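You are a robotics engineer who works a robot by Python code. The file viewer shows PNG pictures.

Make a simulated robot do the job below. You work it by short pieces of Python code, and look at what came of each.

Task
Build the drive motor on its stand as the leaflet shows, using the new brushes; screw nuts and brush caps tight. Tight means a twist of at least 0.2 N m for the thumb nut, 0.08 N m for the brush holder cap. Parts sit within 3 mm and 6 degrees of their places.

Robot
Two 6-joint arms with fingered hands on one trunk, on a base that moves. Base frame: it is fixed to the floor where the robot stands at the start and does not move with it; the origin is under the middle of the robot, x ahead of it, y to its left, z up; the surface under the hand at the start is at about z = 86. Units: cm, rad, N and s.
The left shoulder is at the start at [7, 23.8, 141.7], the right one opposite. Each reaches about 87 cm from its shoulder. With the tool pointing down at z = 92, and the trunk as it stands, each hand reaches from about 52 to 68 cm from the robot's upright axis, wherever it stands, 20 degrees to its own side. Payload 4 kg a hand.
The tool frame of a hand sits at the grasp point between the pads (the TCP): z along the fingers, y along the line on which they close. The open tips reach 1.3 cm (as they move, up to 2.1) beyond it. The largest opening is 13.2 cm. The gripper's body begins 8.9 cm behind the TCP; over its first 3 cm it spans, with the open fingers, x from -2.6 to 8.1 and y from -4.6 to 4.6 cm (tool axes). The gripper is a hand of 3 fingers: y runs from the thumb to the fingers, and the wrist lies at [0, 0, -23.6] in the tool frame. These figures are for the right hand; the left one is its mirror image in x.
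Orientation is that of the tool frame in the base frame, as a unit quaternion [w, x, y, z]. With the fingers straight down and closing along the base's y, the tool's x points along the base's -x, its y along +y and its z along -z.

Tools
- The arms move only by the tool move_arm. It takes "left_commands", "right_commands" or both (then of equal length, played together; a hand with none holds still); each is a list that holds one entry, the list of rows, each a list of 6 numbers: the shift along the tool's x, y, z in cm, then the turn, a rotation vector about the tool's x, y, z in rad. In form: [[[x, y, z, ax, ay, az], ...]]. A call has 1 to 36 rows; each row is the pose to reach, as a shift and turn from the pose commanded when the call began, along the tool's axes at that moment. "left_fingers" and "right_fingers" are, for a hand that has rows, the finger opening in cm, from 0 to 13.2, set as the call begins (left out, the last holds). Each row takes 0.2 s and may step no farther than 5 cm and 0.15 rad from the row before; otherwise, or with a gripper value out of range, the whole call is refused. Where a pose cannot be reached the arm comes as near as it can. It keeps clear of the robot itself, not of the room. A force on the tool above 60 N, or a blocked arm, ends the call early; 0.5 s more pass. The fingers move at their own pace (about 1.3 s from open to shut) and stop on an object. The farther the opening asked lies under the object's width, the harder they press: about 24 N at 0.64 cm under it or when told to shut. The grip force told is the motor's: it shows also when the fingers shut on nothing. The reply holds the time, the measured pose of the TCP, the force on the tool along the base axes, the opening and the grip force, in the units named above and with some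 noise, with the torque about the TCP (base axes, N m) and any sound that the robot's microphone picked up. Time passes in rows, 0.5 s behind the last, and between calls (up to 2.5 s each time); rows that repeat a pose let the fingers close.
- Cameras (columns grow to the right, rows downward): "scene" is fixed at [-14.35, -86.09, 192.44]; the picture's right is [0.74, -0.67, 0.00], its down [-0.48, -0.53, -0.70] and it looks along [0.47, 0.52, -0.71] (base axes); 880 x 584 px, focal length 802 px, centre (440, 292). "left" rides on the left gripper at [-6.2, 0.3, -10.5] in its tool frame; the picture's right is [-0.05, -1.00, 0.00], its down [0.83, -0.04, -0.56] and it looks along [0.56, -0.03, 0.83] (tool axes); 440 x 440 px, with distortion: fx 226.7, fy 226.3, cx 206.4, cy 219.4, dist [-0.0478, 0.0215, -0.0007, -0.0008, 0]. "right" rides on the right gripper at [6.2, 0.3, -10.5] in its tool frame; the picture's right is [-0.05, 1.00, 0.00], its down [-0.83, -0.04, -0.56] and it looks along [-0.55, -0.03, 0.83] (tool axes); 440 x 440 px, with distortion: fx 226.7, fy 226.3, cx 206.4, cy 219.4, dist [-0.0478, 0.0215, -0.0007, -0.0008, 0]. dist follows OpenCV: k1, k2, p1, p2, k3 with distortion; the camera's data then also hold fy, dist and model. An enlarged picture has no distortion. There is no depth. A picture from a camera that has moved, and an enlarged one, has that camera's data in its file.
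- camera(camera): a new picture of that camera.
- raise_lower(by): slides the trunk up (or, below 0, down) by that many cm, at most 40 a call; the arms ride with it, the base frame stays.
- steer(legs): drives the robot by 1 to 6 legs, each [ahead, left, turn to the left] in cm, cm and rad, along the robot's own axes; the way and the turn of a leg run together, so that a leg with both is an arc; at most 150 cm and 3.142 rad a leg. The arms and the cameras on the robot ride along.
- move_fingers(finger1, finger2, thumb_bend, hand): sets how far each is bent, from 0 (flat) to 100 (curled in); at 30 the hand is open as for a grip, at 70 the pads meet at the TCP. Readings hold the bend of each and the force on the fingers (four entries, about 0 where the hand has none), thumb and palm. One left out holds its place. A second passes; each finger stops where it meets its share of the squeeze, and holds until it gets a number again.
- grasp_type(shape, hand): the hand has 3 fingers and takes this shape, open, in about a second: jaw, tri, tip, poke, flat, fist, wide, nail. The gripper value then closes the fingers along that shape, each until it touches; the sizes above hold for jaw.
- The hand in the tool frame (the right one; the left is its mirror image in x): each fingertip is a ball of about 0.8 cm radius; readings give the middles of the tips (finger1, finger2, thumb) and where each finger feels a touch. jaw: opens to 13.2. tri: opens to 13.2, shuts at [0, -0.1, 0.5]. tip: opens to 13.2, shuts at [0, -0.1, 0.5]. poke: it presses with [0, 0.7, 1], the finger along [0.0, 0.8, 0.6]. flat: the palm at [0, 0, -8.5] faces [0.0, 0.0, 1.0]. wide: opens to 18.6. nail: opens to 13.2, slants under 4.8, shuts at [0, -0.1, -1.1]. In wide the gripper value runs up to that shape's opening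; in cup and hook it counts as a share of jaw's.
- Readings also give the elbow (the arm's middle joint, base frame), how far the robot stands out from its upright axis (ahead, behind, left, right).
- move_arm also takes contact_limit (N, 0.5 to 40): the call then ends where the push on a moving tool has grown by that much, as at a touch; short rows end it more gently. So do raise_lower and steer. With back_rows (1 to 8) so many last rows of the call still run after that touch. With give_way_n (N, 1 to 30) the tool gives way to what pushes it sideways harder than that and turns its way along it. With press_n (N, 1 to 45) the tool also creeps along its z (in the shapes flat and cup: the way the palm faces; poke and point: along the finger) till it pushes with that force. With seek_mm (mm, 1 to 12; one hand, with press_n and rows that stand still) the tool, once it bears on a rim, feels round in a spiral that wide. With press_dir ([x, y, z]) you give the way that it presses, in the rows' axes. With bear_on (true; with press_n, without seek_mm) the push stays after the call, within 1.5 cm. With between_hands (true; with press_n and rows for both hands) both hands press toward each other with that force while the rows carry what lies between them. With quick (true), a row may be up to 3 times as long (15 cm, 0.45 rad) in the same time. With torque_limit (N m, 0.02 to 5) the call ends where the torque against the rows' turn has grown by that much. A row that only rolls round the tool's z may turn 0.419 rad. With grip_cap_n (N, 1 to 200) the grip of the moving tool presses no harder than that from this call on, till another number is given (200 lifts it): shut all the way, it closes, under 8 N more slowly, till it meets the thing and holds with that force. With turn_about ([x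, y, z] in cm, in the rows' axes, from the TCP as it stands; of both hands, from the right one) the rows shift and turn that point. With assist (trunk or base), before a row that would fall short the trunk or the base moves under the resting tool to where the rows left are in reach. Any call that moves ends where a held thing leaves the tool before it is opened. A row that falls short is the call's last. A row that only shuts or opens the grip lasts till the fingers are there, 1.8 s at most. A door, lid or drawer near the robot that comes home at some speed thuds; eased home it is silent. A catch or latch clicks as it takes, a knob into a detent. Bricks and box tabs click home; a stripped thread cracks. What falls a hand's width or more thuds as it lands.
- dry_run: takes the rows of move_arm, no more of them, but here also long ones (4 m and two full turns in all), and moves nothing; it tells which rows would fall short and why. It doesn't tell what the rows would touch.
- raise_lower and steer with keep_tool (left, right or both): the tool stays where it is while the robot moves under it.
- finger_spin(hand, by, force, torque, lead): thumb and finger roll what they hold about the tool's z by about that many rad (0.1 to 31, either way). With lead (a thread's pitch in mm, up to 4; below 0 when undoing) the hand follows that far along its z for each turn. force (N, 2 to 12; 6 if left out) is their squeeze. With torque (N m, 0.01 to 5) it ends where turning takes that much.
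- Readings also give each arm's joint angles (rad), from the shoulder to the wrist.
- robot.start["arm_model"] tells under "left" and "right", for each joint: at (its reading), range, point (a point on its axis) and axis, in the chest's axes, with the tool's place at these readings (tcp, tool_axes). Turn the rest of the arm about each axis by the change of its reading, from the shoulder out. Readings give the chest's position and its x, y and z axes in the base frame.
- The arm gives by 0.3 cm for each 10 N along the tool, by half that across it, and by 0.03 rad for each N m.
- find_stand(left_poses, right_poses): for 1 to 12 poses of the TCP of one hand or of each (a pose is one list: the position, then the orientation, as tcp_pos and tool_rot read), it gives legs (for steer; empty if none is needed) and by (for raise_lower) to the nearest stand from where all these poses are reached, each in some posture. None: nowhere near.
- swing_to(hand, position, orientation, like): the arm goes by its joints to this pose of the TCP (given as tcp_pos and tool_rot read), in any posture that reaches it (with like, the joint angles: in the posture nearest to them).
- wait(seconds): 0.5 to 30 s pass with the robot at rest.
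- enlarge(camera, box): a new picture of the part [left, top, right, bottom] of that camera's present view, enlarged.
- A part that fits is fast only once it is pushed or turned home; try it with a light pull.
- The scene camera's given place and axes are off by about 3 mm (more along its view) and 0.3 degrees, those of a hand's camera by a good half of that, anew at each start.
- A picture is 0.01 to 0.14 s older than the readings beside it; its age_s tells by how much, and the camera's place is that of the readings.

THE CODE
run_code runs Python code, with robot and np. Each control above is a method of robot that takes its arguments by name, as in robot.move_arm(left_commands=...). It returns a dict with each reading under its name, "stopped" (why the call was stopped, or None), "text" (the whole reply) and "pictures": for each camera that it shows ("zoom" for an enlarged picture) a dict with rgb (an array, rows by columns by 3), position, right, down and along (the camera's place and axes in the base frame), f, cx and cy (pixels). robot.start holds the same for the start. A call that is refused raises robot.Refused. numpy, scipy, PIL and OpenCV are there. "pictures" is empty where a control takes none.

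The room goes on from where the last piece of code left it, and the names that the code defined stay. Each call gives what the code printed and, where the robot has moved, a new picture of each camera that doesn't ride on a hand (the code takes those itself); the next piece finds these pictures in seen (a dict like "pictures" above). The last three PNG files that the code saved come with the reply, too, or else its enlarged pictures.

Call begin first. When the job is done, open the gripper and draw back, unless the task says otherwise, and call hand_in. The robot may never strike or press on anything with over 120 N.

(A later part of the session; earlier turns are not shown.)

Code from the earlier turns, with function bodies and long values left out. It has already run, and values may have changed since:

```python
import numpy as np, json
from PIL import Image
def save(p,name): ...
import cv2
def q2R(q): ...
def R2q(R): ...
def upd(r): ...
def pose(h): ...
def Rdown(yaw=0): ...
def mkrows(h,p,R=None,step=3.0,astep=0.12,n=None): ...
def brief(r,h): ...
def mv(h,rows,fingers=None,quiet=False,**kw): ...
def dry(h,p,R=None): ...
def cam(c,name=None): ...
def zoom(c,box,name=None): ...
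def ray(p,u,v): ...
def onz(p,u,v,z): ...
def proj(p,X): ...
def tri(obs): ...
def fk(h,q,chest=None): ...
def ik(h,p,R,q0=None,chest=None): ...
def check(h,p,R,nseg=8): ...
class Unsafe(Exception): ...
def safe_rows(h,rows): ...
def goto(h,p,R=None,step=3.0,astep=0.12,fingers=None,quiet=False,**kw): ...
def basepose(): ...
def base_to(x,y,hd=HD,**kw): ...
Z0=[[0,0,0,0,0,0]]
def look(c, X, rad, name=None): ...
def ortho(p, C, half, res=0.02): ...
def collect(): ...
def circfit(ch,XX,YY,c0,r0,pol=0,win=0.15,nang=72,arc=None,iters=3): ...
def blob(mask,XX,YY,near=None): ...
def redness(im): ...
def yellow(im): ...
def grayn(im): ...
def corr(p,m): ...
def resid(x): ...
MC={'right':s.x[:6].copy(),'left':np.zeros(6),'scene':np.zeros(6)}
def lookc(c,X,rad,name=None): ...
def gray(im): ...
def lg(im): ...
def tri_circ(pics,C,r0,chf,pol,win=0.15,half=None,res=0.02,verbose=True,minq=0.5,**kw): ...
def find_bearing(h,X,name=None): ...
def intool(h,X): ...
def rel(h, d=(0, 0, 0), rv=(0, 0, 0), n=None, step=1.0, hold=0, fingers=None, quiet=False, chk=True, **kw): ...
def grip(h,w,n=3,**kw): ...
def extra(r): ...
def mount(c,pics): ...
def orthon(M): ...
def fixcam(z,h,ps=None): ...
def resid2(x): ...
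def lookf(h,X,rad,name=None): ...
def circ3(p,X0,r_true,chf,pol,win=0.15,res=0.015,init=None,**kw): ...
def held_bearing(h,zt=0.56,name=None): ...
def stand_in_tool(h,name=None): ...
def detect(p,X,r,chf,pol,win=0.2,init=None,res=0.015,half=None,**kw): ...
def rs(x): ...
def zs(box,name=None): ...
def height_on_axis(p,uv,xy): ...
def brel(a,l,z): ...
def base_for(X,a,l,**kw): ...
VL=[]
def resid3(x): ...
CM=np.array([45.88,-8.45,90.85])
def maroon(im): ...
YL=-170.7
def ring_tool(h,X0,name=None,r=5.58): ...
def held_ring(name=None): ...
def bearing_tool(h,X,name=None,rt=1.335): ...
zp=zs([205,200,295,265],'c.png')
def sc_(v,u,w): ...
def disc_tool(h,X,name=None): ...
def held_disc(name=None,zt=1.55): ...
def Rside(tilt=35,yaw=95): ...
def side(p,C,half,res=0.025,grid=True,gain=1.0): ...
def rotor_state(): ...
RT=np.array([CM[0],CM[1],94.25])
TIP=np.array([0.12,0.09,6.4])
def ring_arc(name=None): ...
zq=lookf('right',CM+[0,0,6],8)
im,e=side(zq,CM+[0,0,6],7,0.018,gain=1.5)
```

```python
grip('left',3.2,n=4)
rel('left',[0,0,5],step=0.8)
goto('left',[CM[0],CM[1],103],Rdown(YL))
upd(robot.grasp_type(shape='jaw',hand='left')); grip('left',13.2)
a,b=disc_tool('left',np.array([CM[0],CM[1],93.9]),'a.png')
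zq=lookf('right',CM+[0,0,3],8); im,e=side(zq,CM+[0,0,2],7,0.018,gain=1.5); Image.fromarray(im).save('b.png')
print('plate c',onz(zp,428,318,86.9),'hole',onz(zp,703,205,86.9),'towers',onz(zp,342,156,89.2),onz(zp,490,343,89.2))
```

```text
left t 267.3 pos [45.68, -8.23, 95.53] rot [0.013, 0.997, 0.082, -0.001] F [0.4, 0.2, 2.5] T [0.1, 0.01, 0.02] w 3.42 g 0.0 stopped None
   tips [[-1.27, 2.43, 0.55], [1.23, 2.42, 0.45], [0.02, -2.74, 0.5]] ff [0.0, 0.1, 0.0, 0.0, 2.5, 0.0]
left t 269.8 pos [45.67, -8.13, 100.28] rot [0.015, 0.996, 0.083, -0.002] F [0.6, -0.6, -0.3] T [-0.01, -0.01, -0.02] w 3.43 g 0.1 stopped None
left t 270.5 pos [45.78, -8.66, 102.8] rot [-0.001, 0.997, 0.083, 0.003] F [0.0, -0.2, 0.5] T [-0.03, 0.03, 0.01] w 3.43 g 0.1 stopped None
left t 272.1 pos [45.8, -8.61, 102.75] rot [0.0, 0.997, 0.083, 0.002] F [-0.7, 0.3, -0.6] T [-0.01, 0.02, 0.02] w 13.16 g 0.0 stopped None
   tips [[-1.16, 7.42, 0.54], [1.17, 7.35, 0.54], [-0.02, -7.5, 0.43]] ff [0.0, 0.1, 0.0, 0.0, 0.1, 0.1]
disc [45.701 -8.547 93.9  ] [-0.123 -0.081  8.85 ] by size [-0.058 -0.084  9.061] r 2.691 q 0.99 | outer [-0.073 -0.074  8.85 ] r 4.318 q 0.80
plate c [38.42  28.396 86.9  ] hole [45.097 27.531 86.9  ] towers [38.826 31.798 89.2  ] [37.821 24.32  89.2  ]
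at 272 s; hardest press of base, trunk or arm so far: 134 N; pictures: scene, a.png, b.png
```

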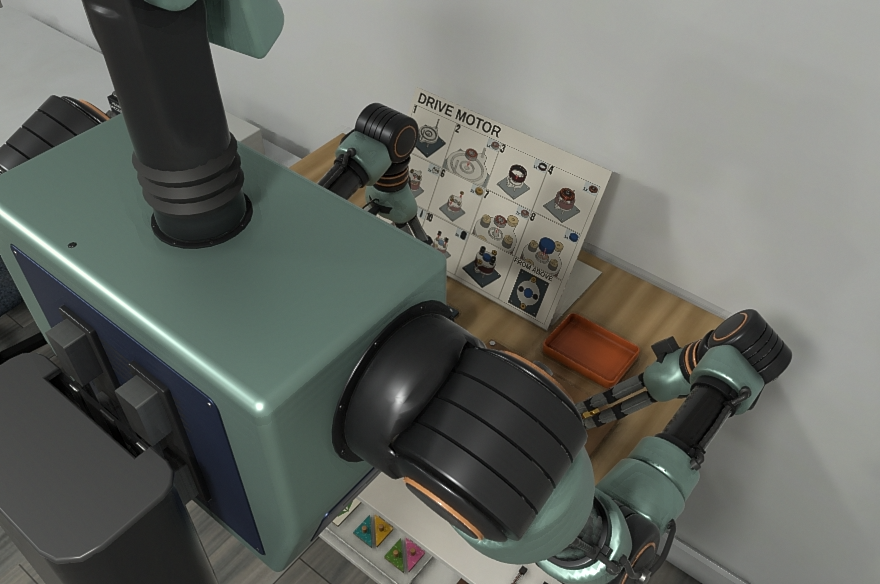

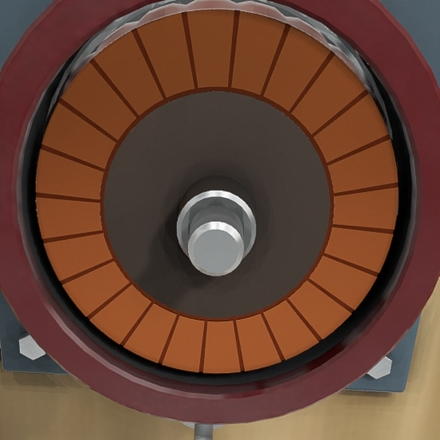

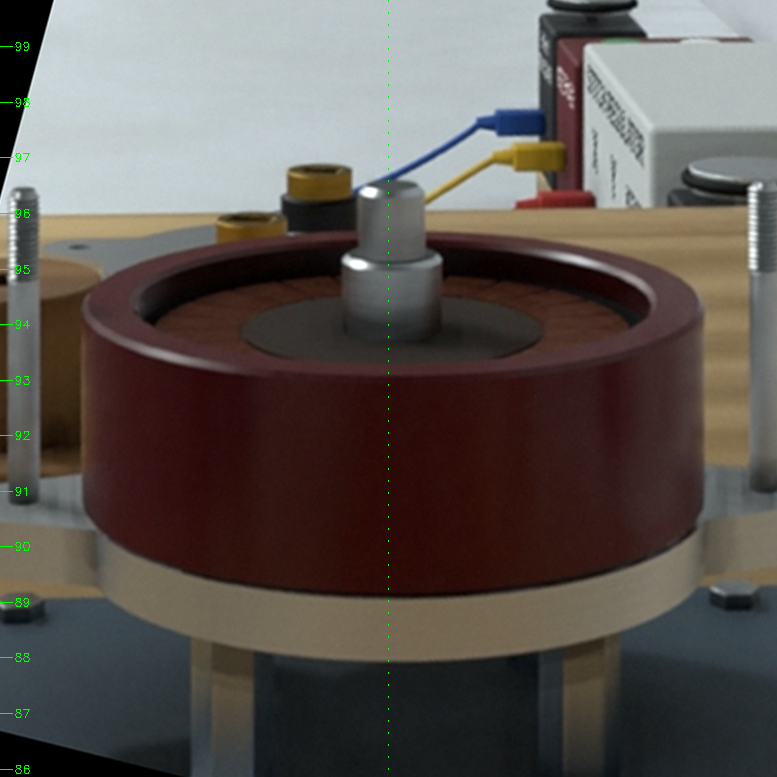

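```python
goto('right',brel(52,-17,107),Rside(35,85),step=2.5)
PL=np.array([38.42,28.4,86.9])
base_for(PL,53,27)
VP=[]
for P,yaw in [([PL[0],PL[1],97],-187.4),([PL[0],PL[1],97],-97),([PL[0]+1,PL[1],97],-7),([PL[0],PL[1],97],60)]:
    goto('left',P,Rdown(yaw),astep=0.14,quiet=True); upd(robot.wait(seconds=0.5))
    VP.append(dict(all=lookf('left',PL,9),t1=lookf('left',[38.83,31.8,89],2.0),t2=lookf('left',[37.82,24.3,89],2.0),c=lookf('left',PL,2.5)))
ims=[ortho(v['all'],PL,8.5,0.03)[0] for v in VP]
Image.fromarray(np.clip(1.2*np.vstack([np.hstack(ims[:2]),np.hstack(ims[2:])]),0,255).astype(np.uint8)).save('a.png')
zq=lookf('right',PL+[0,0,1],9); im,e=side(zq,PL+[0,0,1],8,0.02,gain=1.5); Image.fromarray(im).save('b.png')
```

```text
right t 273.2 pos [51.72, -52.46, 107.01] rot [0.166, -0.646, 0.702, 0.25] F [-0.3, -0.6, -0.3] T [-0.05, 0.03, 0.01] w 13.14 g 0.0 stopped None
base [-9.59  -7.     0.152] [-10.0, -6.92, 0.149] stopped None L [38.55, 27.96, 102.92] R [44.36, -15.86, 107.06]
at 287 s; hardest press of base, trunk or arm so far: 134 N; pictures: scene, a.png, b.png
```

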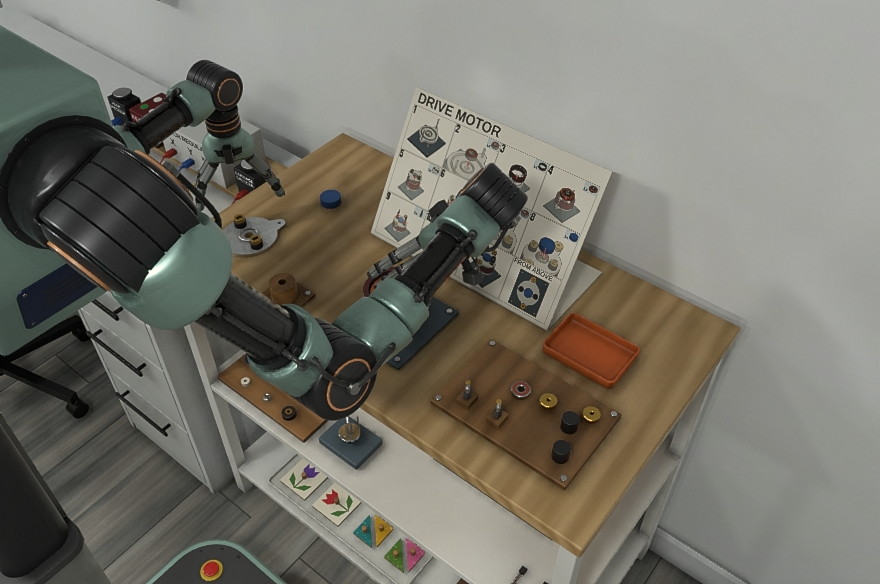

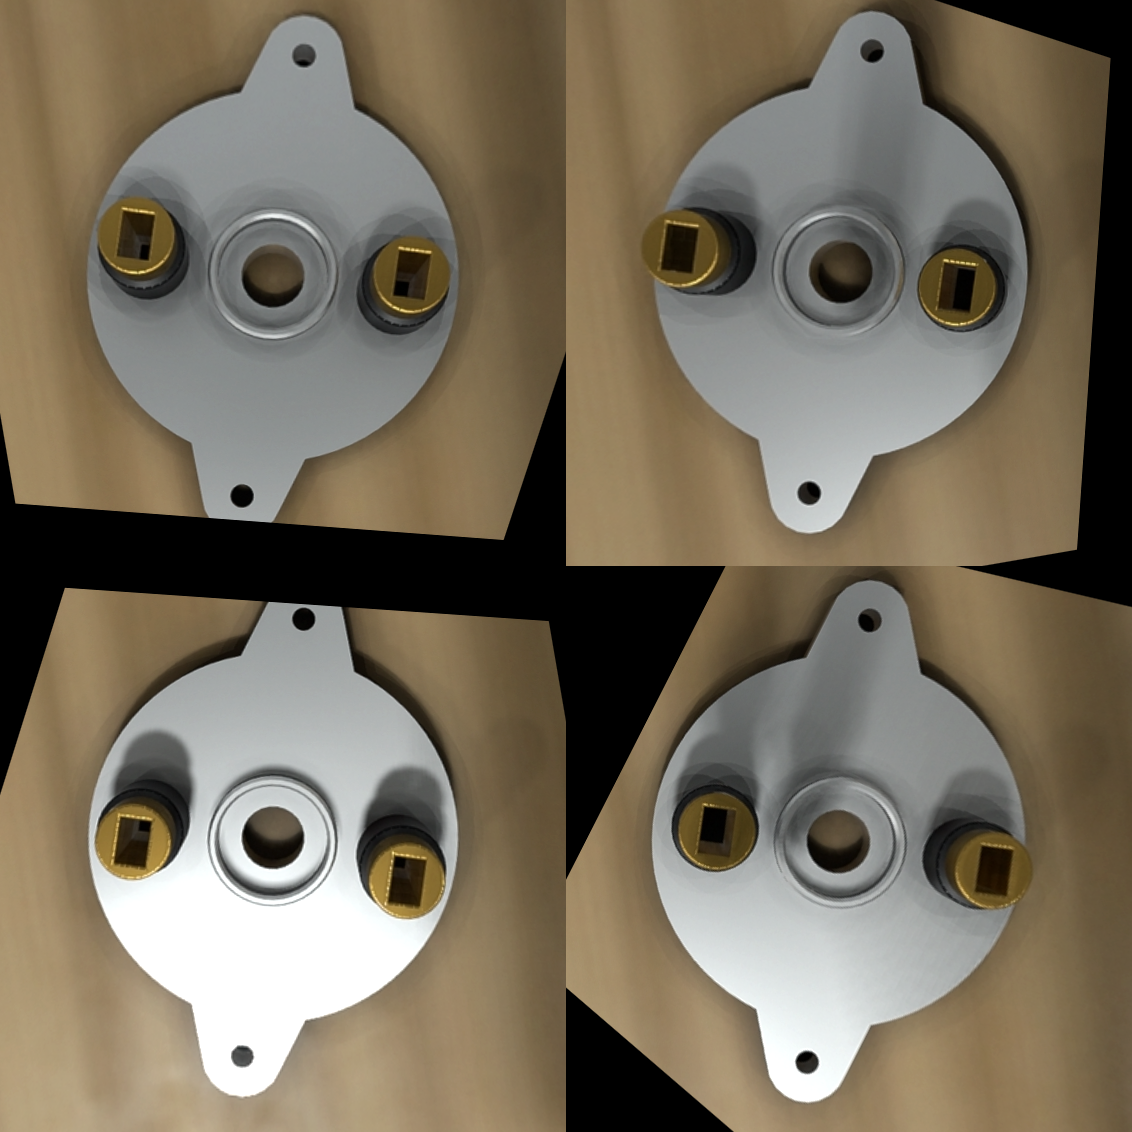

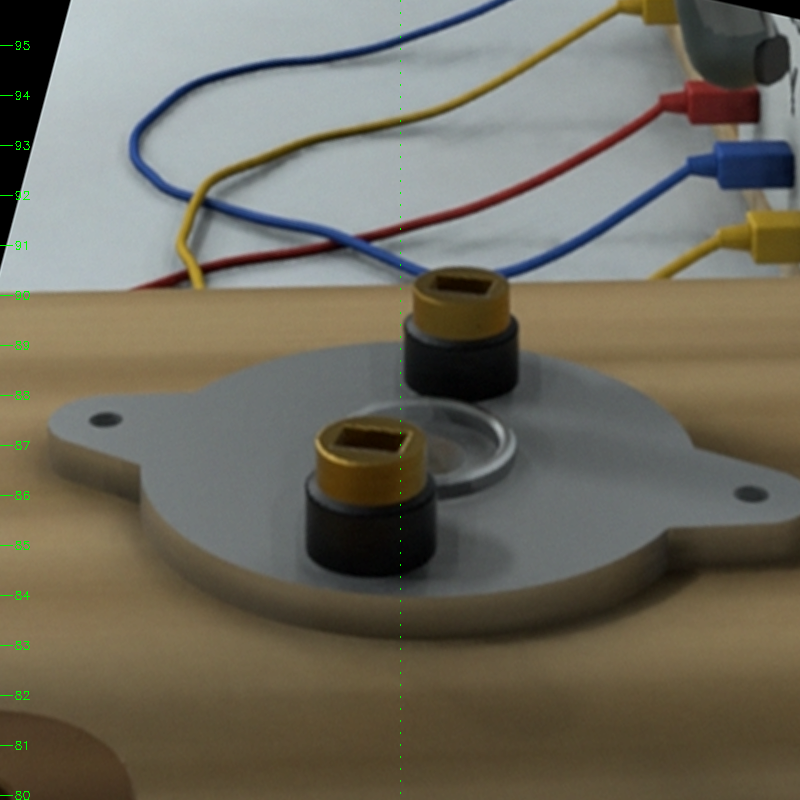

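```python
PL=np.array([38.7,28.7,86.8])
A=[v['all'] for v in VP]
Pc,r=tri_circ(A,PL,5.6,grayn,-1,0.3,res=0.025,nang=144,verbose=False)
Pc2,r=tri_circ([v['c'] for v in VP],Pc,0.93,grayn,1,0.2,res=0.01,verbose=False)
ua=np.array([np.cos(np.radians(-8.1)),np.sin(np.radians(-8.1)),0]); va=np.array([-ua[1],ua[0],0])
H1,r=tri_circ(A,Pc+6.68*ua,0.34,lg,1,0.15,res=0.01,verbose=False)
H2,r=tri_circ(A,Pc-6.68*ua,0.34,lg,1,0.15,res=0.01,verbose=False)
print('ear angle',np.degrees(np.arctan2(*(H1-H2)[[1,0]])),np.linalg.norm(H1-H2)/2)
T1,r=tri_circ([v['t1'] for v in VP],Pc+3.7*va+[0,0,2.3],1.0,yellow,-1,0.3,res=0.01,minq=0.3)
T2,r=tri_circ([v['t2'] for v in VP],Pc-3.7*va+[0,0,2.3],1.0,yellow,-1,0.3,res=0.01,minq=0.3)
ims=[ortho(v[k],T,1.4,0.01)[0] for k,T in(('t1',T1),('t2',T2)) for v in VP]
Image.fromarray(np.clip(1.4*np.vstack([np.hstack(ims[:4]),np.hstack(ims[4:])]),0,255).astype(np.uint8)).save('a.png')
```

```text
circle [38.699 28.69  86.783] r 5.634 [0.021, 0.067, 0.017, 0.066]
circle [38.696 28.69  86.802] r 0.942 [0.025, 0.063, 0.02, 0.064]
circle [45.333 27.752 86.829] r 0.331 [0.033, 0.087, 0.031, 0.036]
circle [32.036 29.637 86.759] r 0.322 [0.007, 0.036, 0.06, 0.084]
ear angle -8.072617455215177 6.715066767465261
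   (array([39.083, 32.403]), np.float64(1.0456178647248884), 0.9861111111111112)
   (array([39.267, 32.296]), np.float64(1.0474743211776245), 0.9305555555555556)
   (array([39.354, 32.357]), np.float64(1.0298990260996292), 1.0)
   (array([39.186, 32.475]), np.float64(1.044994622620229), 0.9027777777777778)
circle [39.221 32.456 88.761] r 1.060 [0.026, 0.072, 0.031, 0.07]
   (array([38.038, 25.014]), np.float64(1.0432403865194497), 0.9583333333333334)
   (array([38.231, 24.861]), np.float64(1.0503687482181088), 0.8611111111111112)
   (array([38.313, 25.014]), np.float64(1.0327375211214027), 0.971830985915493)
   (array([38.141, 25.044]), np.float64(1.0478429513114806), 0.9861111111111112)
circle [38.162 24.928 88.753] r 1.062 [0.029, 0.08, 0.038, 0.079]
at 287 s; hardest press of base, trunk or arm so far: 134 N; pictures: a.png
```

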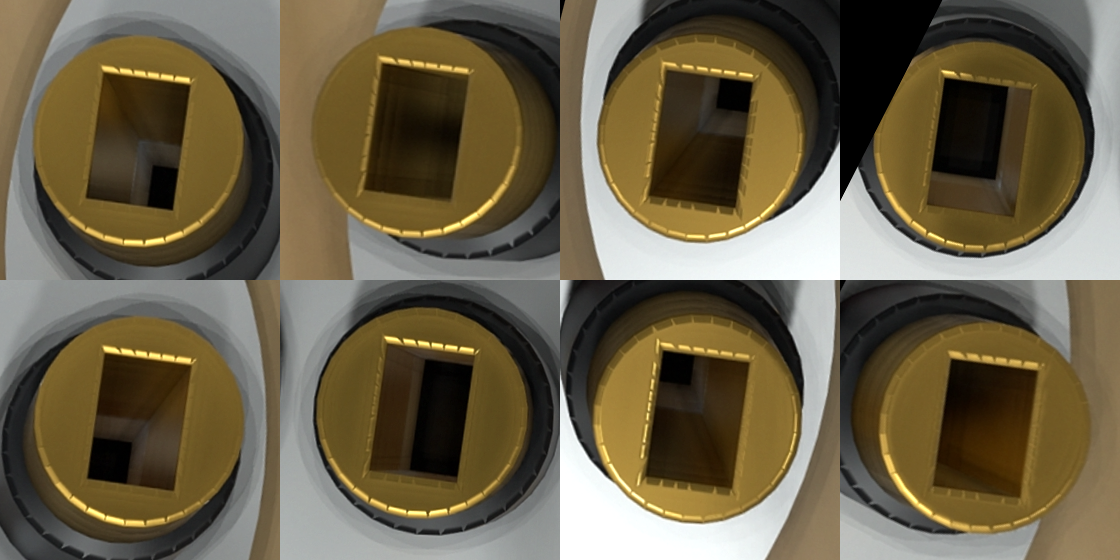

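```python
PL=np.array([38.70,28.69,86.8]); YP=-188.07
goto('left',[PL[0],PL[1],96],Rdown(-60),astep=0.14,quiet=True)
GT=np.array([0,0.18,0])
goto('left',PL-Rdown(YP)@GT+[0,0,5],Rdown(YP),astep=0.14,fingers=12.0)
def plate_tool(h,C,ang,name=None,verbose=True):
    ua=np.array([np.cos(np.radians(ang)),np.sin(np.radians(ang)),0]); va=np.array([-ua[1],ua[0],0]); out={}
    z=lookf(h,C,2.2); c,c3,r,q=circ3(z,C,0.94,lg,1,0.3,res=0.01); out['c']=(c,r,q)
    for k,sg in(('t1',1),('t2',-1)):
        X=C+sg*3.8*va+[0,0,1.97]; z=lookf(h,X,2.0); c,c3,r,q=circ3(z,X,1.055,yellow,-1,0.3,res=0.01); out[k]=(c,r,q)
    for k,sg in(('h1',1),('h2',-1)):
        X=C+sg*6.7*ua; z=lookf(h,X,1.5)
        try:
            c,c3,r,q=circ3(z,X,0.33,lg,0,0.2,res=0.01); out[k]=(c,r,q)
        except Exception as e: pass
    if verbose:
        for k,(c,r,q) in out.items(): print(k,c,intool(h,c),'r %.3f q %.2f'%(r,q))
    return out
for i in range(3):
    o=plate_tool('left',PL,-8.07); d=intool('left',(o['t1'][0]+o['t2'][0])/2)-GT
    if np.hypot(*d[:2])<0.08: break
    p,R=pose('left'); rel('left',R@np.array([d[0],d[1],0])*0.8+[0,0,-0.3])
p,R=pose('left'); r=rel('left',[0,0,88.25-p[2]],step=0.25,contact_limit=2.5); print(r.get('left_touch'))
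o=plate_tool('left',PL,-8.07); cam('left','a.png')
```

```text
left t 293.8 pos [38.74, 29.03, 91.55] rot [0.0, 0.998, -0.07, -0.001] F [0.4, 0.6, 0.1] T [-0.03, 0.0, 0.01] w 11.81 g 0.0 stopped None
c [38.542 28.694 86.8  ] [-0.14  0.36  4.75] r 0.945 q 0.94
t1 [39.062 32.427 88.77 ] [-0.149 -3.41   2.78 ] r 1.054 q 0.96
t2 [37.996 24.961 88.77 ] [-0.163  4.133  2.781] r 1.050 q 0.94
h1 [45.142 27.763 86.8  ] [6.525 0.361 4.737] r 0.354 q 1.00
h2 [31.969 29.635 86.8  ] [-6.779  0.345  4.764] r 0.332 q 1.00
left t 294.5 pos [38.7, 28.85, 91.38] rot [-0.001, 0.998, -0.068, -0.001] F [-0.2, -0.1, -0.3] T [0.02, 0.02, 0.0] w 11.81 g 0.1 stopped None
c [38.563 28.66  86.8  ] [-0.101  0.215  4.58 ] r 0.954 q 0.94
t1 [39.095 32.424 88.77 ] [-0.088 -3.59   2.617] r 1.064 q 0.97
t2 [38.021 24.885 88.77 ] [-0.129  4.025  2.603] r 1.059 q 0.94
h1 [45.21  27.726 86.8  ] [6.612 0.24  4.565] r 0.357 q 1.00
h2 [31.933 29.594 86.8  ] [-6.796  0.19   4.594] r 0.334 q 0.99
left t 295.0 pos [38.56, 28.81, 90.96] rot [0.0, 0.998, -0.068, -0.001] F [-1.2, -0.1, 0.3] T [0.02, -0.02, 0.01] w 11.81 g 0.1 stopped None
c [38.585 28.646 86.8  ] [0.056 0.158 4.16 ] r 0.947 q 0.96
t1 [39.108 32.386 88.77 ] [ 0.062 -3.617  2.189] r 1.057 q 0.96
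t2 [38.039 24.904 88.77 ] [0.018 3.941 2.191] r 1.049 q 0.90
h1 [45.185 27.716 86.8  ] [6.721 0.184 4.147] r 0.355 q 1.00
h2 [31.998 29.577 86.8  ] [-6.597  0.13   4.173] r 0.336 q 0.97
left t 297.6 pos [38.65, 28.88, 88.3] rot [0.0, 0.998, -0.068, -0.001] F [-0.4, 0.7, 0.0] T [0.02, 0.01, -0.03] w 11.81 g 0.0 stopped None
None
c [38.659 28.726 86.8  ] [0.033 0.151 1.5  ] r 0.953 q 0.97
t1 [39.19  32.495 88.77 ] [ 0.044 -3.655 -0.471] r 1.063 q 0.89
t2 [38.117 24.957 88.77 ] [ 0.003  3.959 -0.469] r 1.058 q 0.83
h1 [45.317 27.794 86.8  ] [6.756 0.172 1.487] r 0.357 q 1.00
h2 [32.034 29.664 86.8  ] [-6.658  0.121  1.513] r 0.332 q 0.96
at 298 s; hardest press of base, trunk or arm so far: 134 N; pictures: scene, a.png
```

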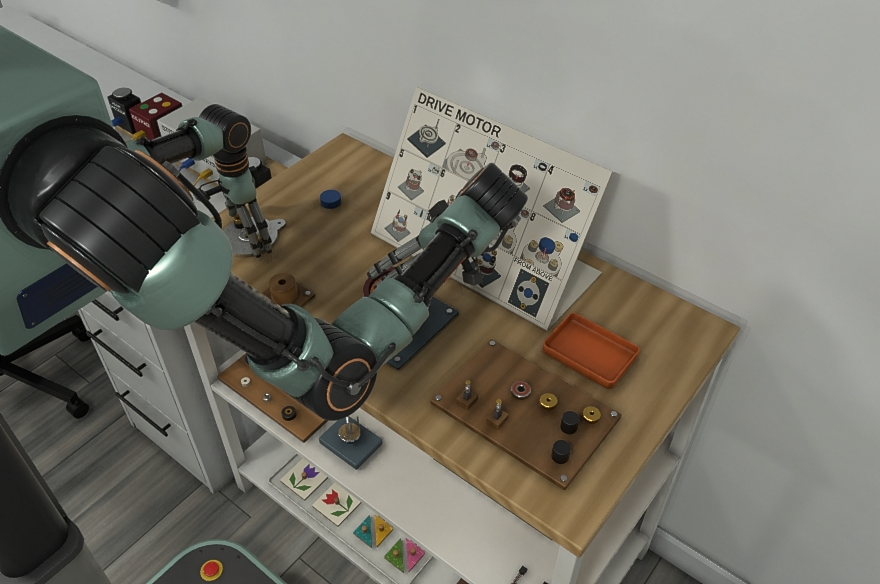

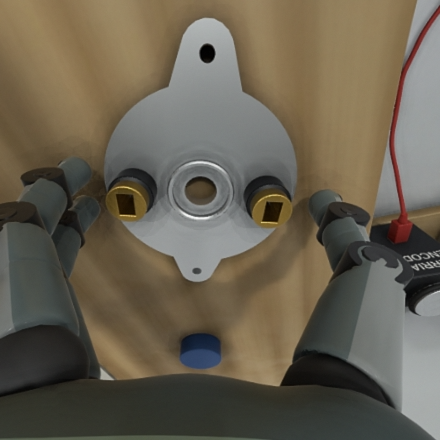

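```python
r=grip('left',7,n=5,grip_cap_n=15); print(r.get('left_touch'))
r=rel('left',[0,0,2.5],step=0.4); r=upd(robot.wait(seconds=1)); print(r['left_mean force'],r['left_wrist_torque'],r['left_finger forces'],r.get('left_touch'))
def held_plate(zt=1.5):
    p,R=pose('left'); x=R[:,0]; return plate_tool('left',p+R@np.array([0,0.18,zt]),np.degrees(np.arctan2(x[1],x[0])))
o=held_plate(); cam('left','a.png')
p,R=pose('left'); zq=lookf('right',p+[0,0,-1],9); im,e=side(zq,p+[0,0,-1],8,0.02,gain=1.5); Image.fromarray(im).save('b.png')
```

```text
left t 299.6 pos [38.66, 28.86, 88.31] rot [-0.001, 0.998, -0.068, -0.001] F [0.0, 1.3, -0.1] T [0.03, 0.01, 0.0] w 8.11 g 14.8 stopped None
   tips [[-1.2, 4.72, 0.55], [1.17, 4.74, 0.51], [-0.07, -5.43, 0.34]] ff [8.5, 8.8, 0.0, 0.0, 14.7, 0.0]
[[-0.83, 4.33, 0.54], [0.82, 4.5, 0.56], [-0.02, -4.76, 0.19]]
left t 301.4 pos [38.43, 28.8, 90.69] rot [0.0, 0.998, -0.068, -0.001] F [0.0, 0.3, -3.1] T [0.0, 0.01, 0.01] w 8.1 g 15.0 stopped None
[0.01, -0.07, -2.72] [-0.01, 0.0, 0.01] [8.3, 8.9, 0.0, 0.0, 14.7, 0.1] [[-0.86, 4.28, 0.52], [0.81, 4.49, 0.52], [0.0, -4.84, 0.2]]
c [38.451 28.824 89.18 ] [0.005 0.006 1.5  ] r 0.950 q 0.94
t1 [38.975 32.577 91.15 ] [ 0.011 -3.783 -0.471] r 1.057 q 0.74
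t2 [37.91  25.067 91.15 ] [-0.026  3.802 -0.469] r 1.057 q 0.86
h1 [45.078 27.896 89.18 ] [6.697 0.026 1.487] r 0.355 q 1.00
h2 [31.847 29.745 89.18 ] [-6.663 -0.011  1.513] r 0.331 q 1.00
at 302 s; hardest press of base, trunk or arm so far: 134 N; pictures: scene, a.png, b.png
```

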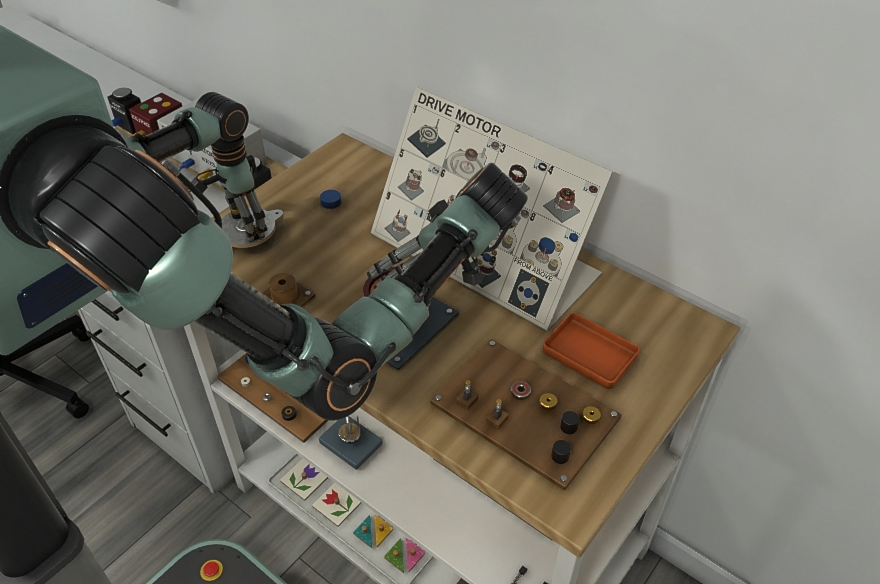

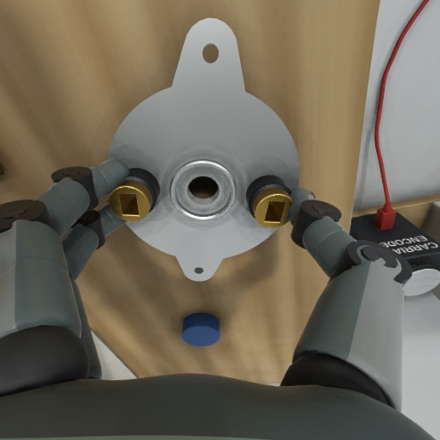

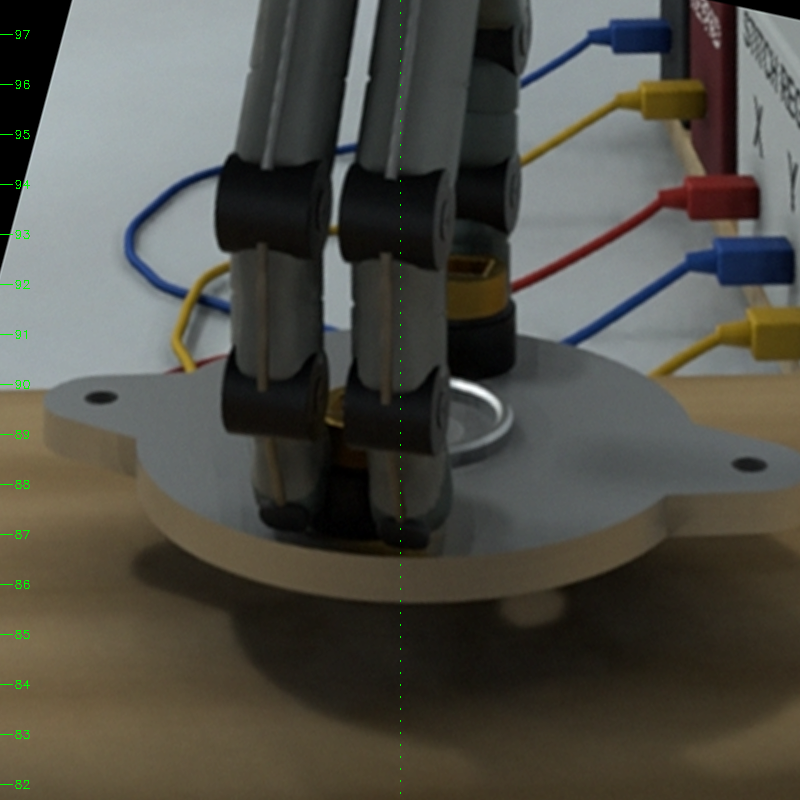

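```python
u=np.array([np.cos(np.radians(9.3)),np.sin(np.radians(9.3)),0]); v_=np.array([-u[1],u[0],0])
angs=[];ims=[]
for v in VL:
    p=corr(v['all'],MC['left']); cs=[]
    for sg in (1,-1):
        X=CM+sg*6.7*u; im,XX,YY=ortho(p,X,2.0,0.0125); a0=9.3 if sg>0 else 189.3
        try:
            o=circfit(lg(im),XX,YY,X+sg*0.1*u,1.1,0,0.25,arc=(a0-65,a0+65),nang=60); cs.append(o)
        except Exception as e: cs.append(None)
    if all(cs):
        d=cs[0][0]-cs[1][0]; print(np.degrees(np.arctan2(d[1],d[0])),np.linalg.norm(d)/2,cs[0][1:],cs[1][1:])
    bs=[]
    for a_,b_ in((1,1),(1,-1),(-1,1),(-1,-1)):
        X=CM+a_*7.2*u+b_*6.2*v_; X[2]=87.05; im,XX,YY=ortho(p,X,1.2,0.0125); g=gray(im); m=g>(np.percentile(g,30)+np.percentile(g,97))/2
        b=blob(m,XX,YY); bs.append(b[0] if b and 0.5<b[1]<1.1 else None)
    A_=[np.degrees(np.arctan2(*(bs[i]-bs[j])[::-1]))-off for i,j,off in((0,2,0),(1,3,0),(0,1,90),(2,3,90)) if bs[i] is not None and bs[j] is not None]
    print('   bolts',np.array(A_)); angs+=A_
print(np.median(angs))
rel('left',[0,0,9],step=1.0,quiet=True)
p,R=pose('left'); goto('left',[p[0],p[1],101],Rdown(YL),step=1,astep=0.05)
base_for(CM,53,27)
goto('right',brel(52,-16,102),Rside(35,85),step=2.5,quiet=True)
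goto('left',[CM[0],CM[1],100.2],Rdown(YL),step=0.6); upd(robot.wait(seconds=1))
o=held_plate(); cam('left','a.png')
zq=lookf('right',CM+[0,0,6],9); im,e=side(zq,CM+[0,0,6],8.5,0.018,gain=1.5); Image.fromarray(im).save('b.png')
```

```text
8.976413449453274 6.756752160325341 (np.float64(1.2014805839184541), 0.896551724137931) (np.float64(1.2094316173364434), 0.8421052631578947)
   bolts [8.853 9.096]
8.940687537080047 6.721614176470812 (np.float64(1.2791700087901312), 0.864406779661017) (np.float64(1.21973699711574), 0.7758620689655172)
   bolts []
9.000000522276697 6.7253786699118345 (np.float64(1.2183402213403949), 0.9137931034482759) (np.float64(1.2311306099675654), 0.8620689655172413)
   bolts []
9.038591526312194 6.748610703023533 (np.float64(1.2183672453850776), 0.7924528301886793) (np.float64(1.2232116655687957), 0.9298245614035088)
   bolts [ 9.     5.233  9.08  12.659]
9.039218550482758 6.734286487275976 (np.float64(1.1883517177362264), 0.8214285714285714) (np.float64(1.2002184633620883), 0.8771929824561403)
   bolts [9.112 9.057]
8.950361191100615 6.577527384429012 (np.float64(1.2327068243790014), 0.9122807017543859) (np.float64(1.4701235530268617), 0.7543859649122807)
   bolts [13.117  9.174]
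   bolts [9.112 9.094]
8.999076392150592 6.734633126547111 (np.float64(1.2221003026249682), 0.8392857142857143) (np.float64(1.2198944752673764), 0.8363636363636363)
   bolts [8.908 9.138]
9.15126032812614 6.7444272138701855 (np.float64(1.2191596241838827), 1.0) (np.float64(1.2101026478288301), 0.8947368421052632)
   bolts [8.965 9.239]
9.095040474730546
left t 306.4 pos [38.68, 28.88, 101.07] rot [0.002, 0.997, 0.08, 0.002] F [0.0, -0.1, -1.8] T [0.01, 0.0, 0.02] w 8.1 g 14.9 stopped None
base [ -2.45  -42.82    0.142] [-2.87, -42.73, 0.147] stopped None L [45.88, -7.36, 100.93] R [51.28, -52.27, 107.07]
left t 310.8 pos [45.68, -8.43, 100.21] rot [0.0, 0.997, 0.079, 0.001] F [-0.7, -0.2, -2.7] T [-0.03, -0.03, 0.0] w 8.12 g 14.9 stopped None
c [45.721 -8.44  98.73 ] [0.008 0.001 1.5  ] r 0.953 q 0.94
t1 [ 45.127  -4.701 100.7  ] [ 0.007 -3.784 -0.471] r 1.059 q 0.75
t2 [ 46.284 -12.194 100.7  ] [-0.016  3.798 -0.469] r 1.055 q 0.83
h1 [52.349 -7.412 98.73 ] [6.716 0.016 1.513] r 0.354 q 1.00
h2 [39.131 -9.47  98.73 ] [-6.662 -0.006  1.487] r 0.331 q 0.86
at 312 s; hardest press of base, trunk or arm so far: 134 N; pictures: scene, a.png, b.png
```

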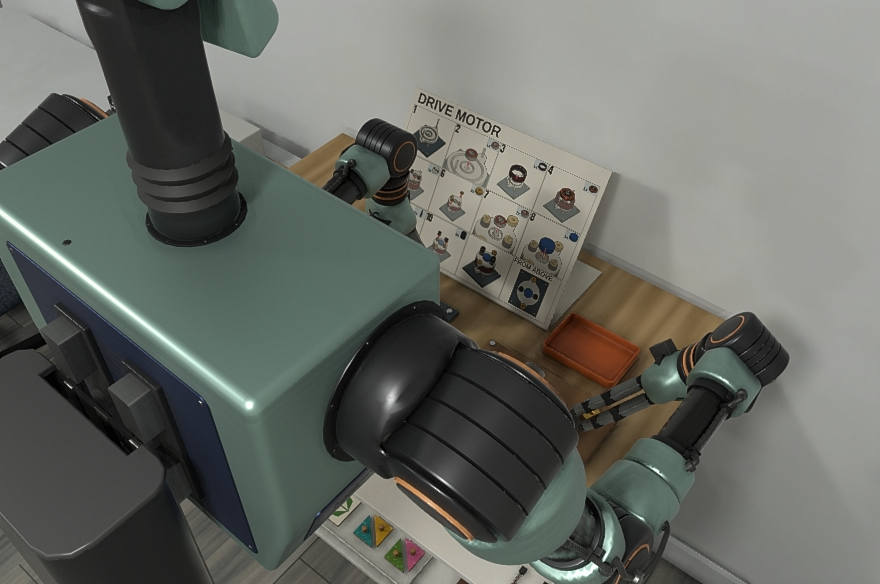

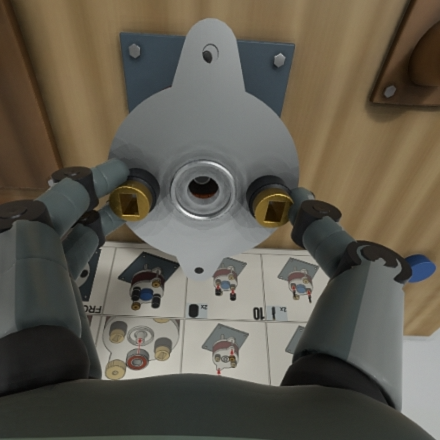

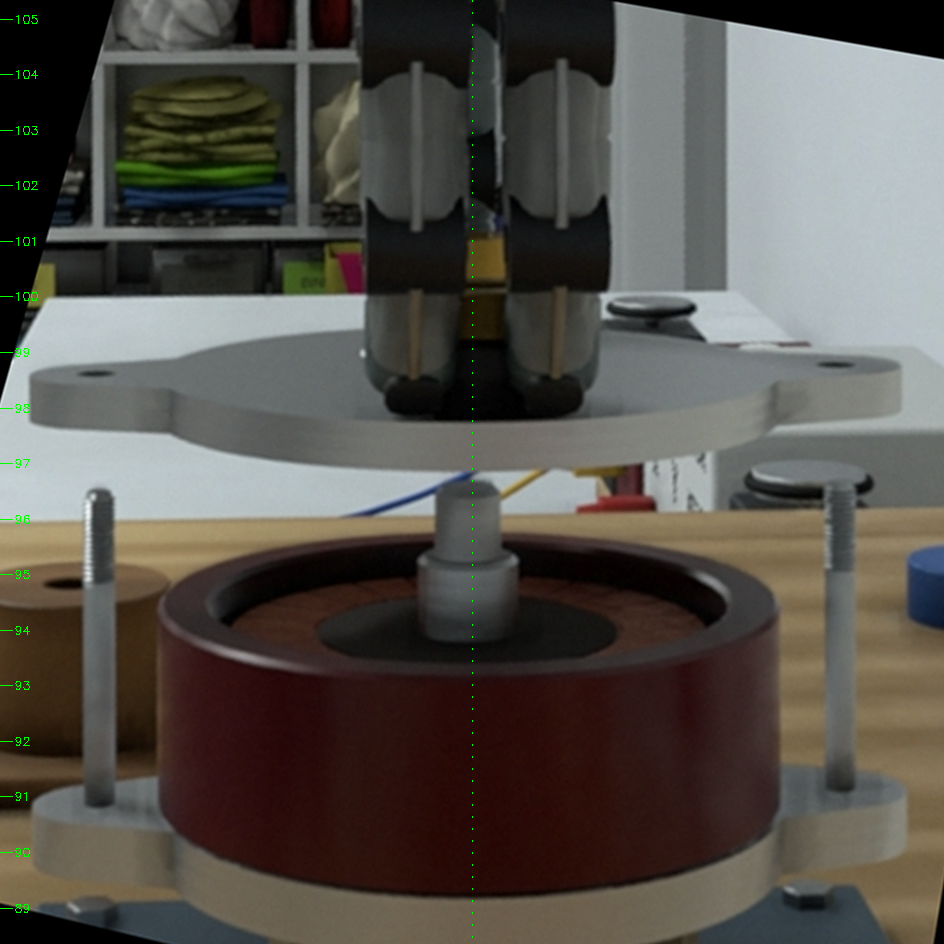

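```python
ANG=9.05; u=np.array([np.cos(np.radians(ANG)),np.sin(np.radians(ANG)),0]); v_=np.array([-u[1],u[0],0])
rel('left',[0.06,0,-1.0],step=0.3); upd(robot.wait(seconds=0.5))
def plate_views():
    p,R=pose('left'); ims=[]
    for Xt,half in (([-6.7,0,2.3+0.35],1.0),([0,0,2.3+0.35],1.6),([6.7,0,1.5],1.0)):
        X=p+R@np.array(Xt); z=lookf('left',X,half*1.3); im=ortho(z,X,half,half/220)[0].copy()
        cv2.drawMarker(im,(220,220),(0,255,0),cv2.MARKER_CROSS,20,1); cv2.circle(im,(220,220),int((0.27 if half==1 else 0.6)/half*220),(0,255,0),1); ims.append(im)
    Image.fromarray(np.hstack(ims)).save('a.png')
    zq=lookf('right',CM+[0,0,6],9); im,e=side(zq,CM+[0,0,6],8.5,0.015,gain=1.5); Image.fromarray(im[300:800]).save('b.png')
    z=lookf('left',CM-7.2*u+[0,0,-3.8],9); bs=[]
    for b_ in (1,-1):
        X=CM-7.2*u+b_*6.2*v_; X[2]=87.05; im,XX,YY=ortho(z,X,1.2,0.0125); g=gray(im); m=g>(np.percentile(g,30)+np.percentile(g,97))/2
        b=blob(m,XX,YY); bs.append(intool('left',np.r_[b[0],87.05])); print('bolt',bs[-1],b[1])
    d=bs[1]-bs[0]; print('mid',(bs[0]+bs[1])/2,'angle',np.degrees(np.arctan2(-d[0],d[1])))
plate_views()
```

```text
left t 312.9 pos [45.9, -8.46, 99.13] rot [0.0, 0.997, 0.078, 0.0] F [-0.8, 0.7, -3.1] T [0.02, -0.01, -0.01] w 8.12 g 14.7 stopped None
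bolt [-7.289 -6.198 12.085] 0.6440625000002929
bolt [-7.254  6.239 12.087] 0.6673437500003034
mid [-7.272  0.02  12.086] angle -0.16075244599524507
at 313 s; hardest press of base, trunk or arm so far: 134 N; pictures: scene, a.png, b.png
```

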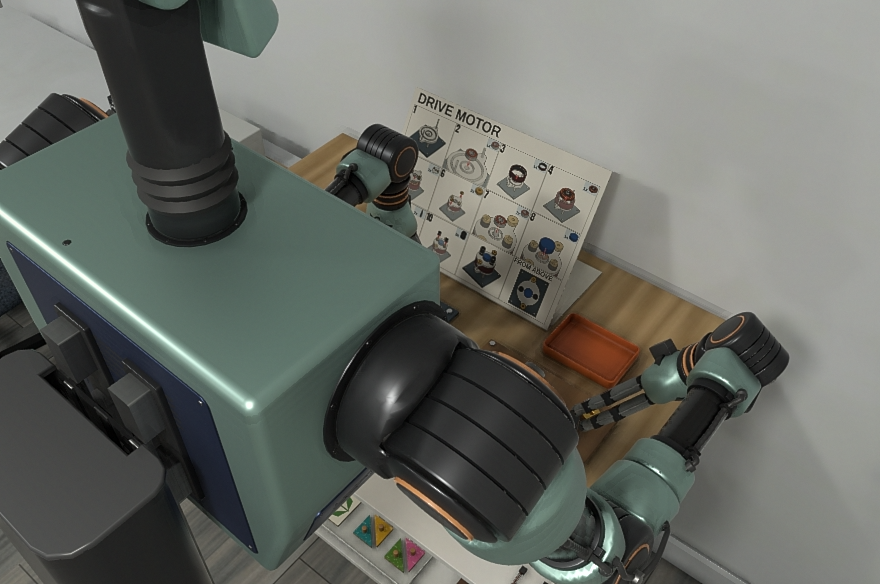

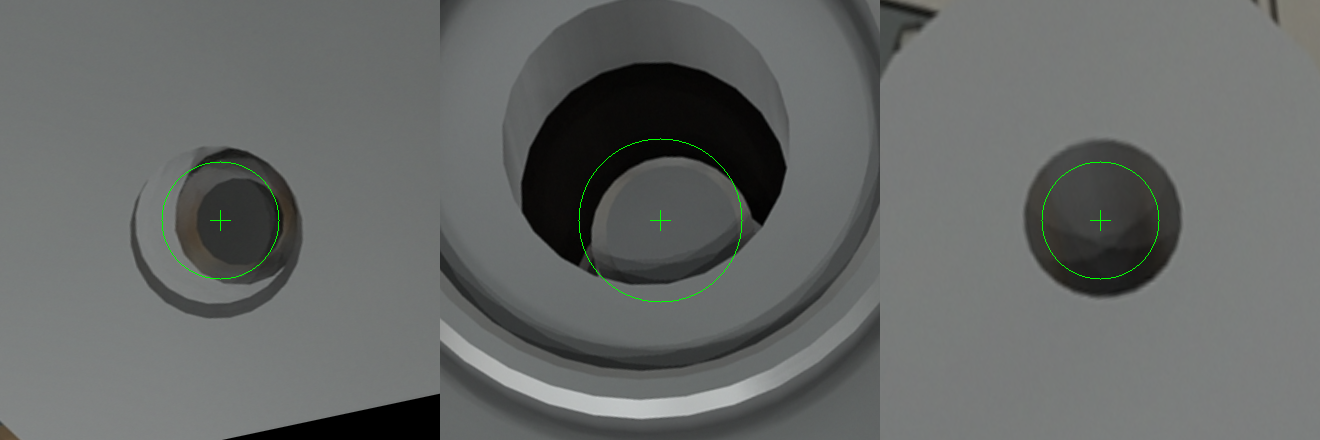

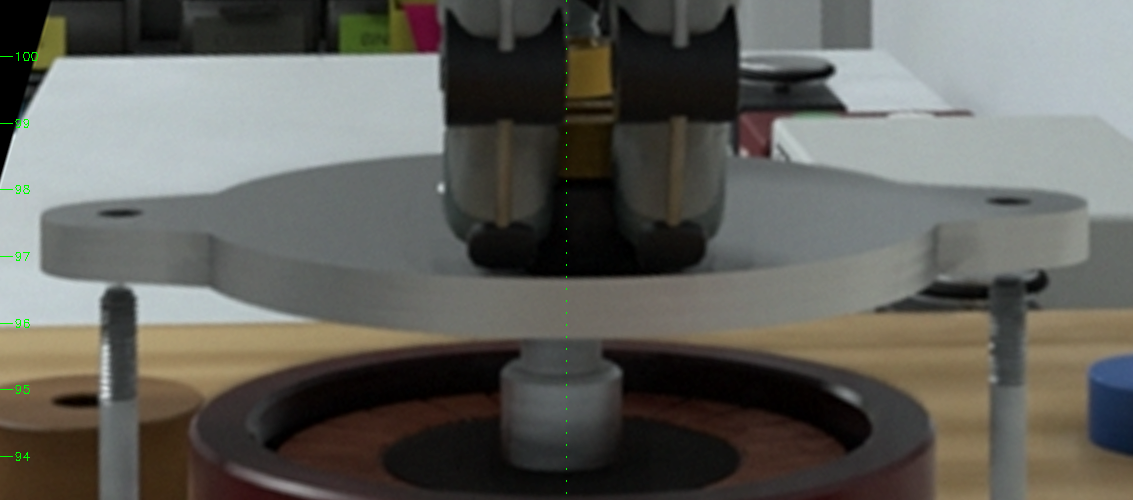

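```python
rel('left',-0.09*v_+[0,0,-0.08]); upd(robot.wait(seconds=0.5)); plate_views()
```

```text
left t 313.9 pos [45.93, -8.48, 99.19] rot [0.0, 0.997, 0.078, 0.001] F [0.1, 0.0, -1.8] T [0.0, -0.02, 0.0] w 8.12 g 15.4 stopped None
bolt [-7.364 -6.298 12.144] 0.6448437500002933
bolt [-7.323  6.23  12.146] 0.6753125000003071
mid [-7.343 -0.034 12.145] angle -0.18381645884514575
at 314 s; hardest press of base, trunk or arm so far: 134 N; pictures: scene, a.png, b.png
```

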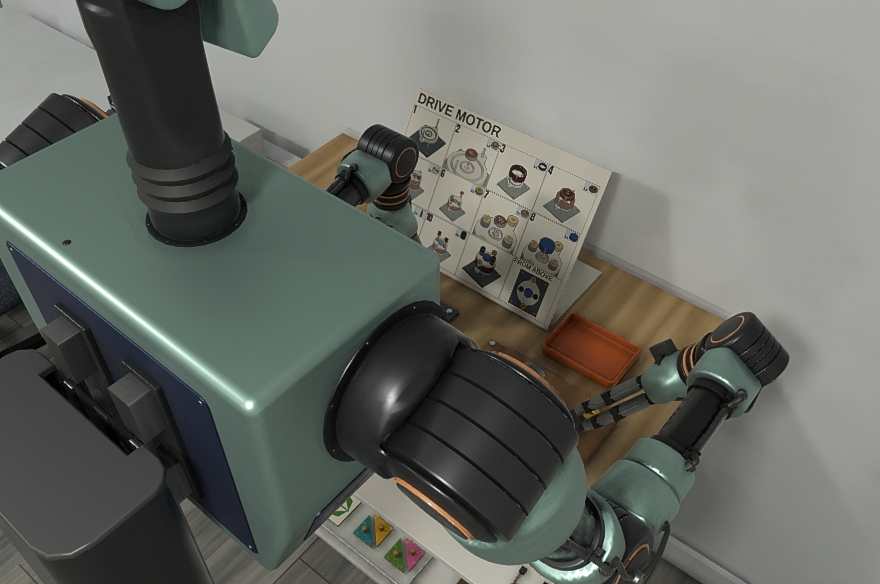

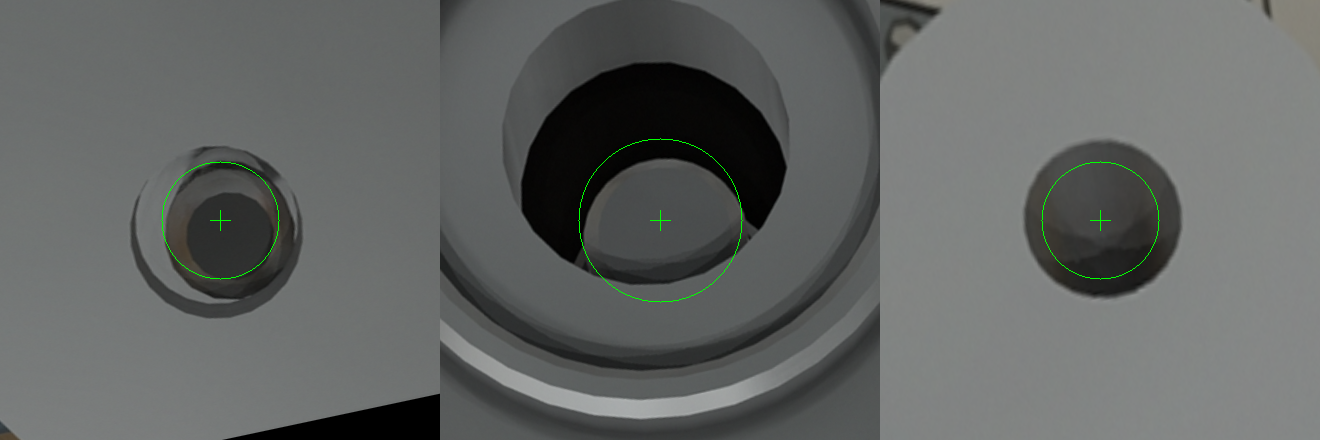

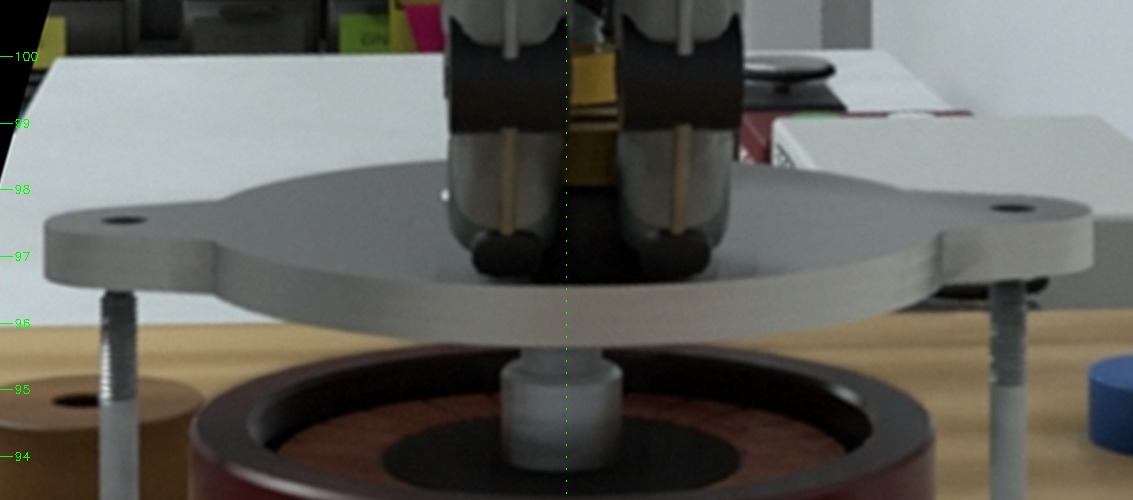

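```python
rel('left',-0.04*v_-0.04*u+[0,0,-0.05])
r=rel('left',[0,0,-3.0],step=0.1,contact_limit=4); upd(robot.wait(seconds=0.5))
o=held_plate(); plate_views()
```

```text
left t 314.8 pos [45.77, -8.55, 99.12] rot [0.0, 0.997, 0.078, 0.001] F [0.2, -0.1, -2.3] T [0.01, 0.0, 0.01] w 8.12 g 15.2 stopped None
left t 320.5 pos [45.83, -8.35, 96.89] rot [0.0, 0.997, 0.079, 0.001] F [0.5, 0.4, -2.0] T [0.04, 0.01, 0.01] w 8.11 g 15.1 stopped stopped in row 26 (left hand): the force on the tool changed by as much as was asked; the commanded pose now lies on the row's line, as far along as the tool got
   | stopped in row 26 (left hand): the force on the tool changed by as much as was asked; the commanded pose now lies on the row's line, as far along as the tool got
c [45.845 -8.35  95.39 ] [0.011 0.012 1.5  ] r 0.951 q 0.68
t1 [45.252 -4.606 97.36 ] [ 0.019 -3.778 -0.471] r 1.060 q 0.79
t2 [ 46.424 -12.106  97.36 ] [-0.005  3.812 -0.469] r 1.054 q 0.82
h1 [52.479 -7.301 95.39 ] [6.726 0.021 1.513] r 0.361 q 0.76
h2 [39.209 -9.461 95.39 ] [-6.718  0.064  1.487] r 0.344 q 0.72
bolt [-7.242 -6.208  9.825] 0.6428125000002923
bolt [-7.211  6.275  9.827] 0.6745312500003067
mid [-7.226  0.033  9.826] angle -0.13878728090166367
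at 321 s; hardest press of base, trunk or arm so far: 134 N; pictures: scene, a.png, b.png
```

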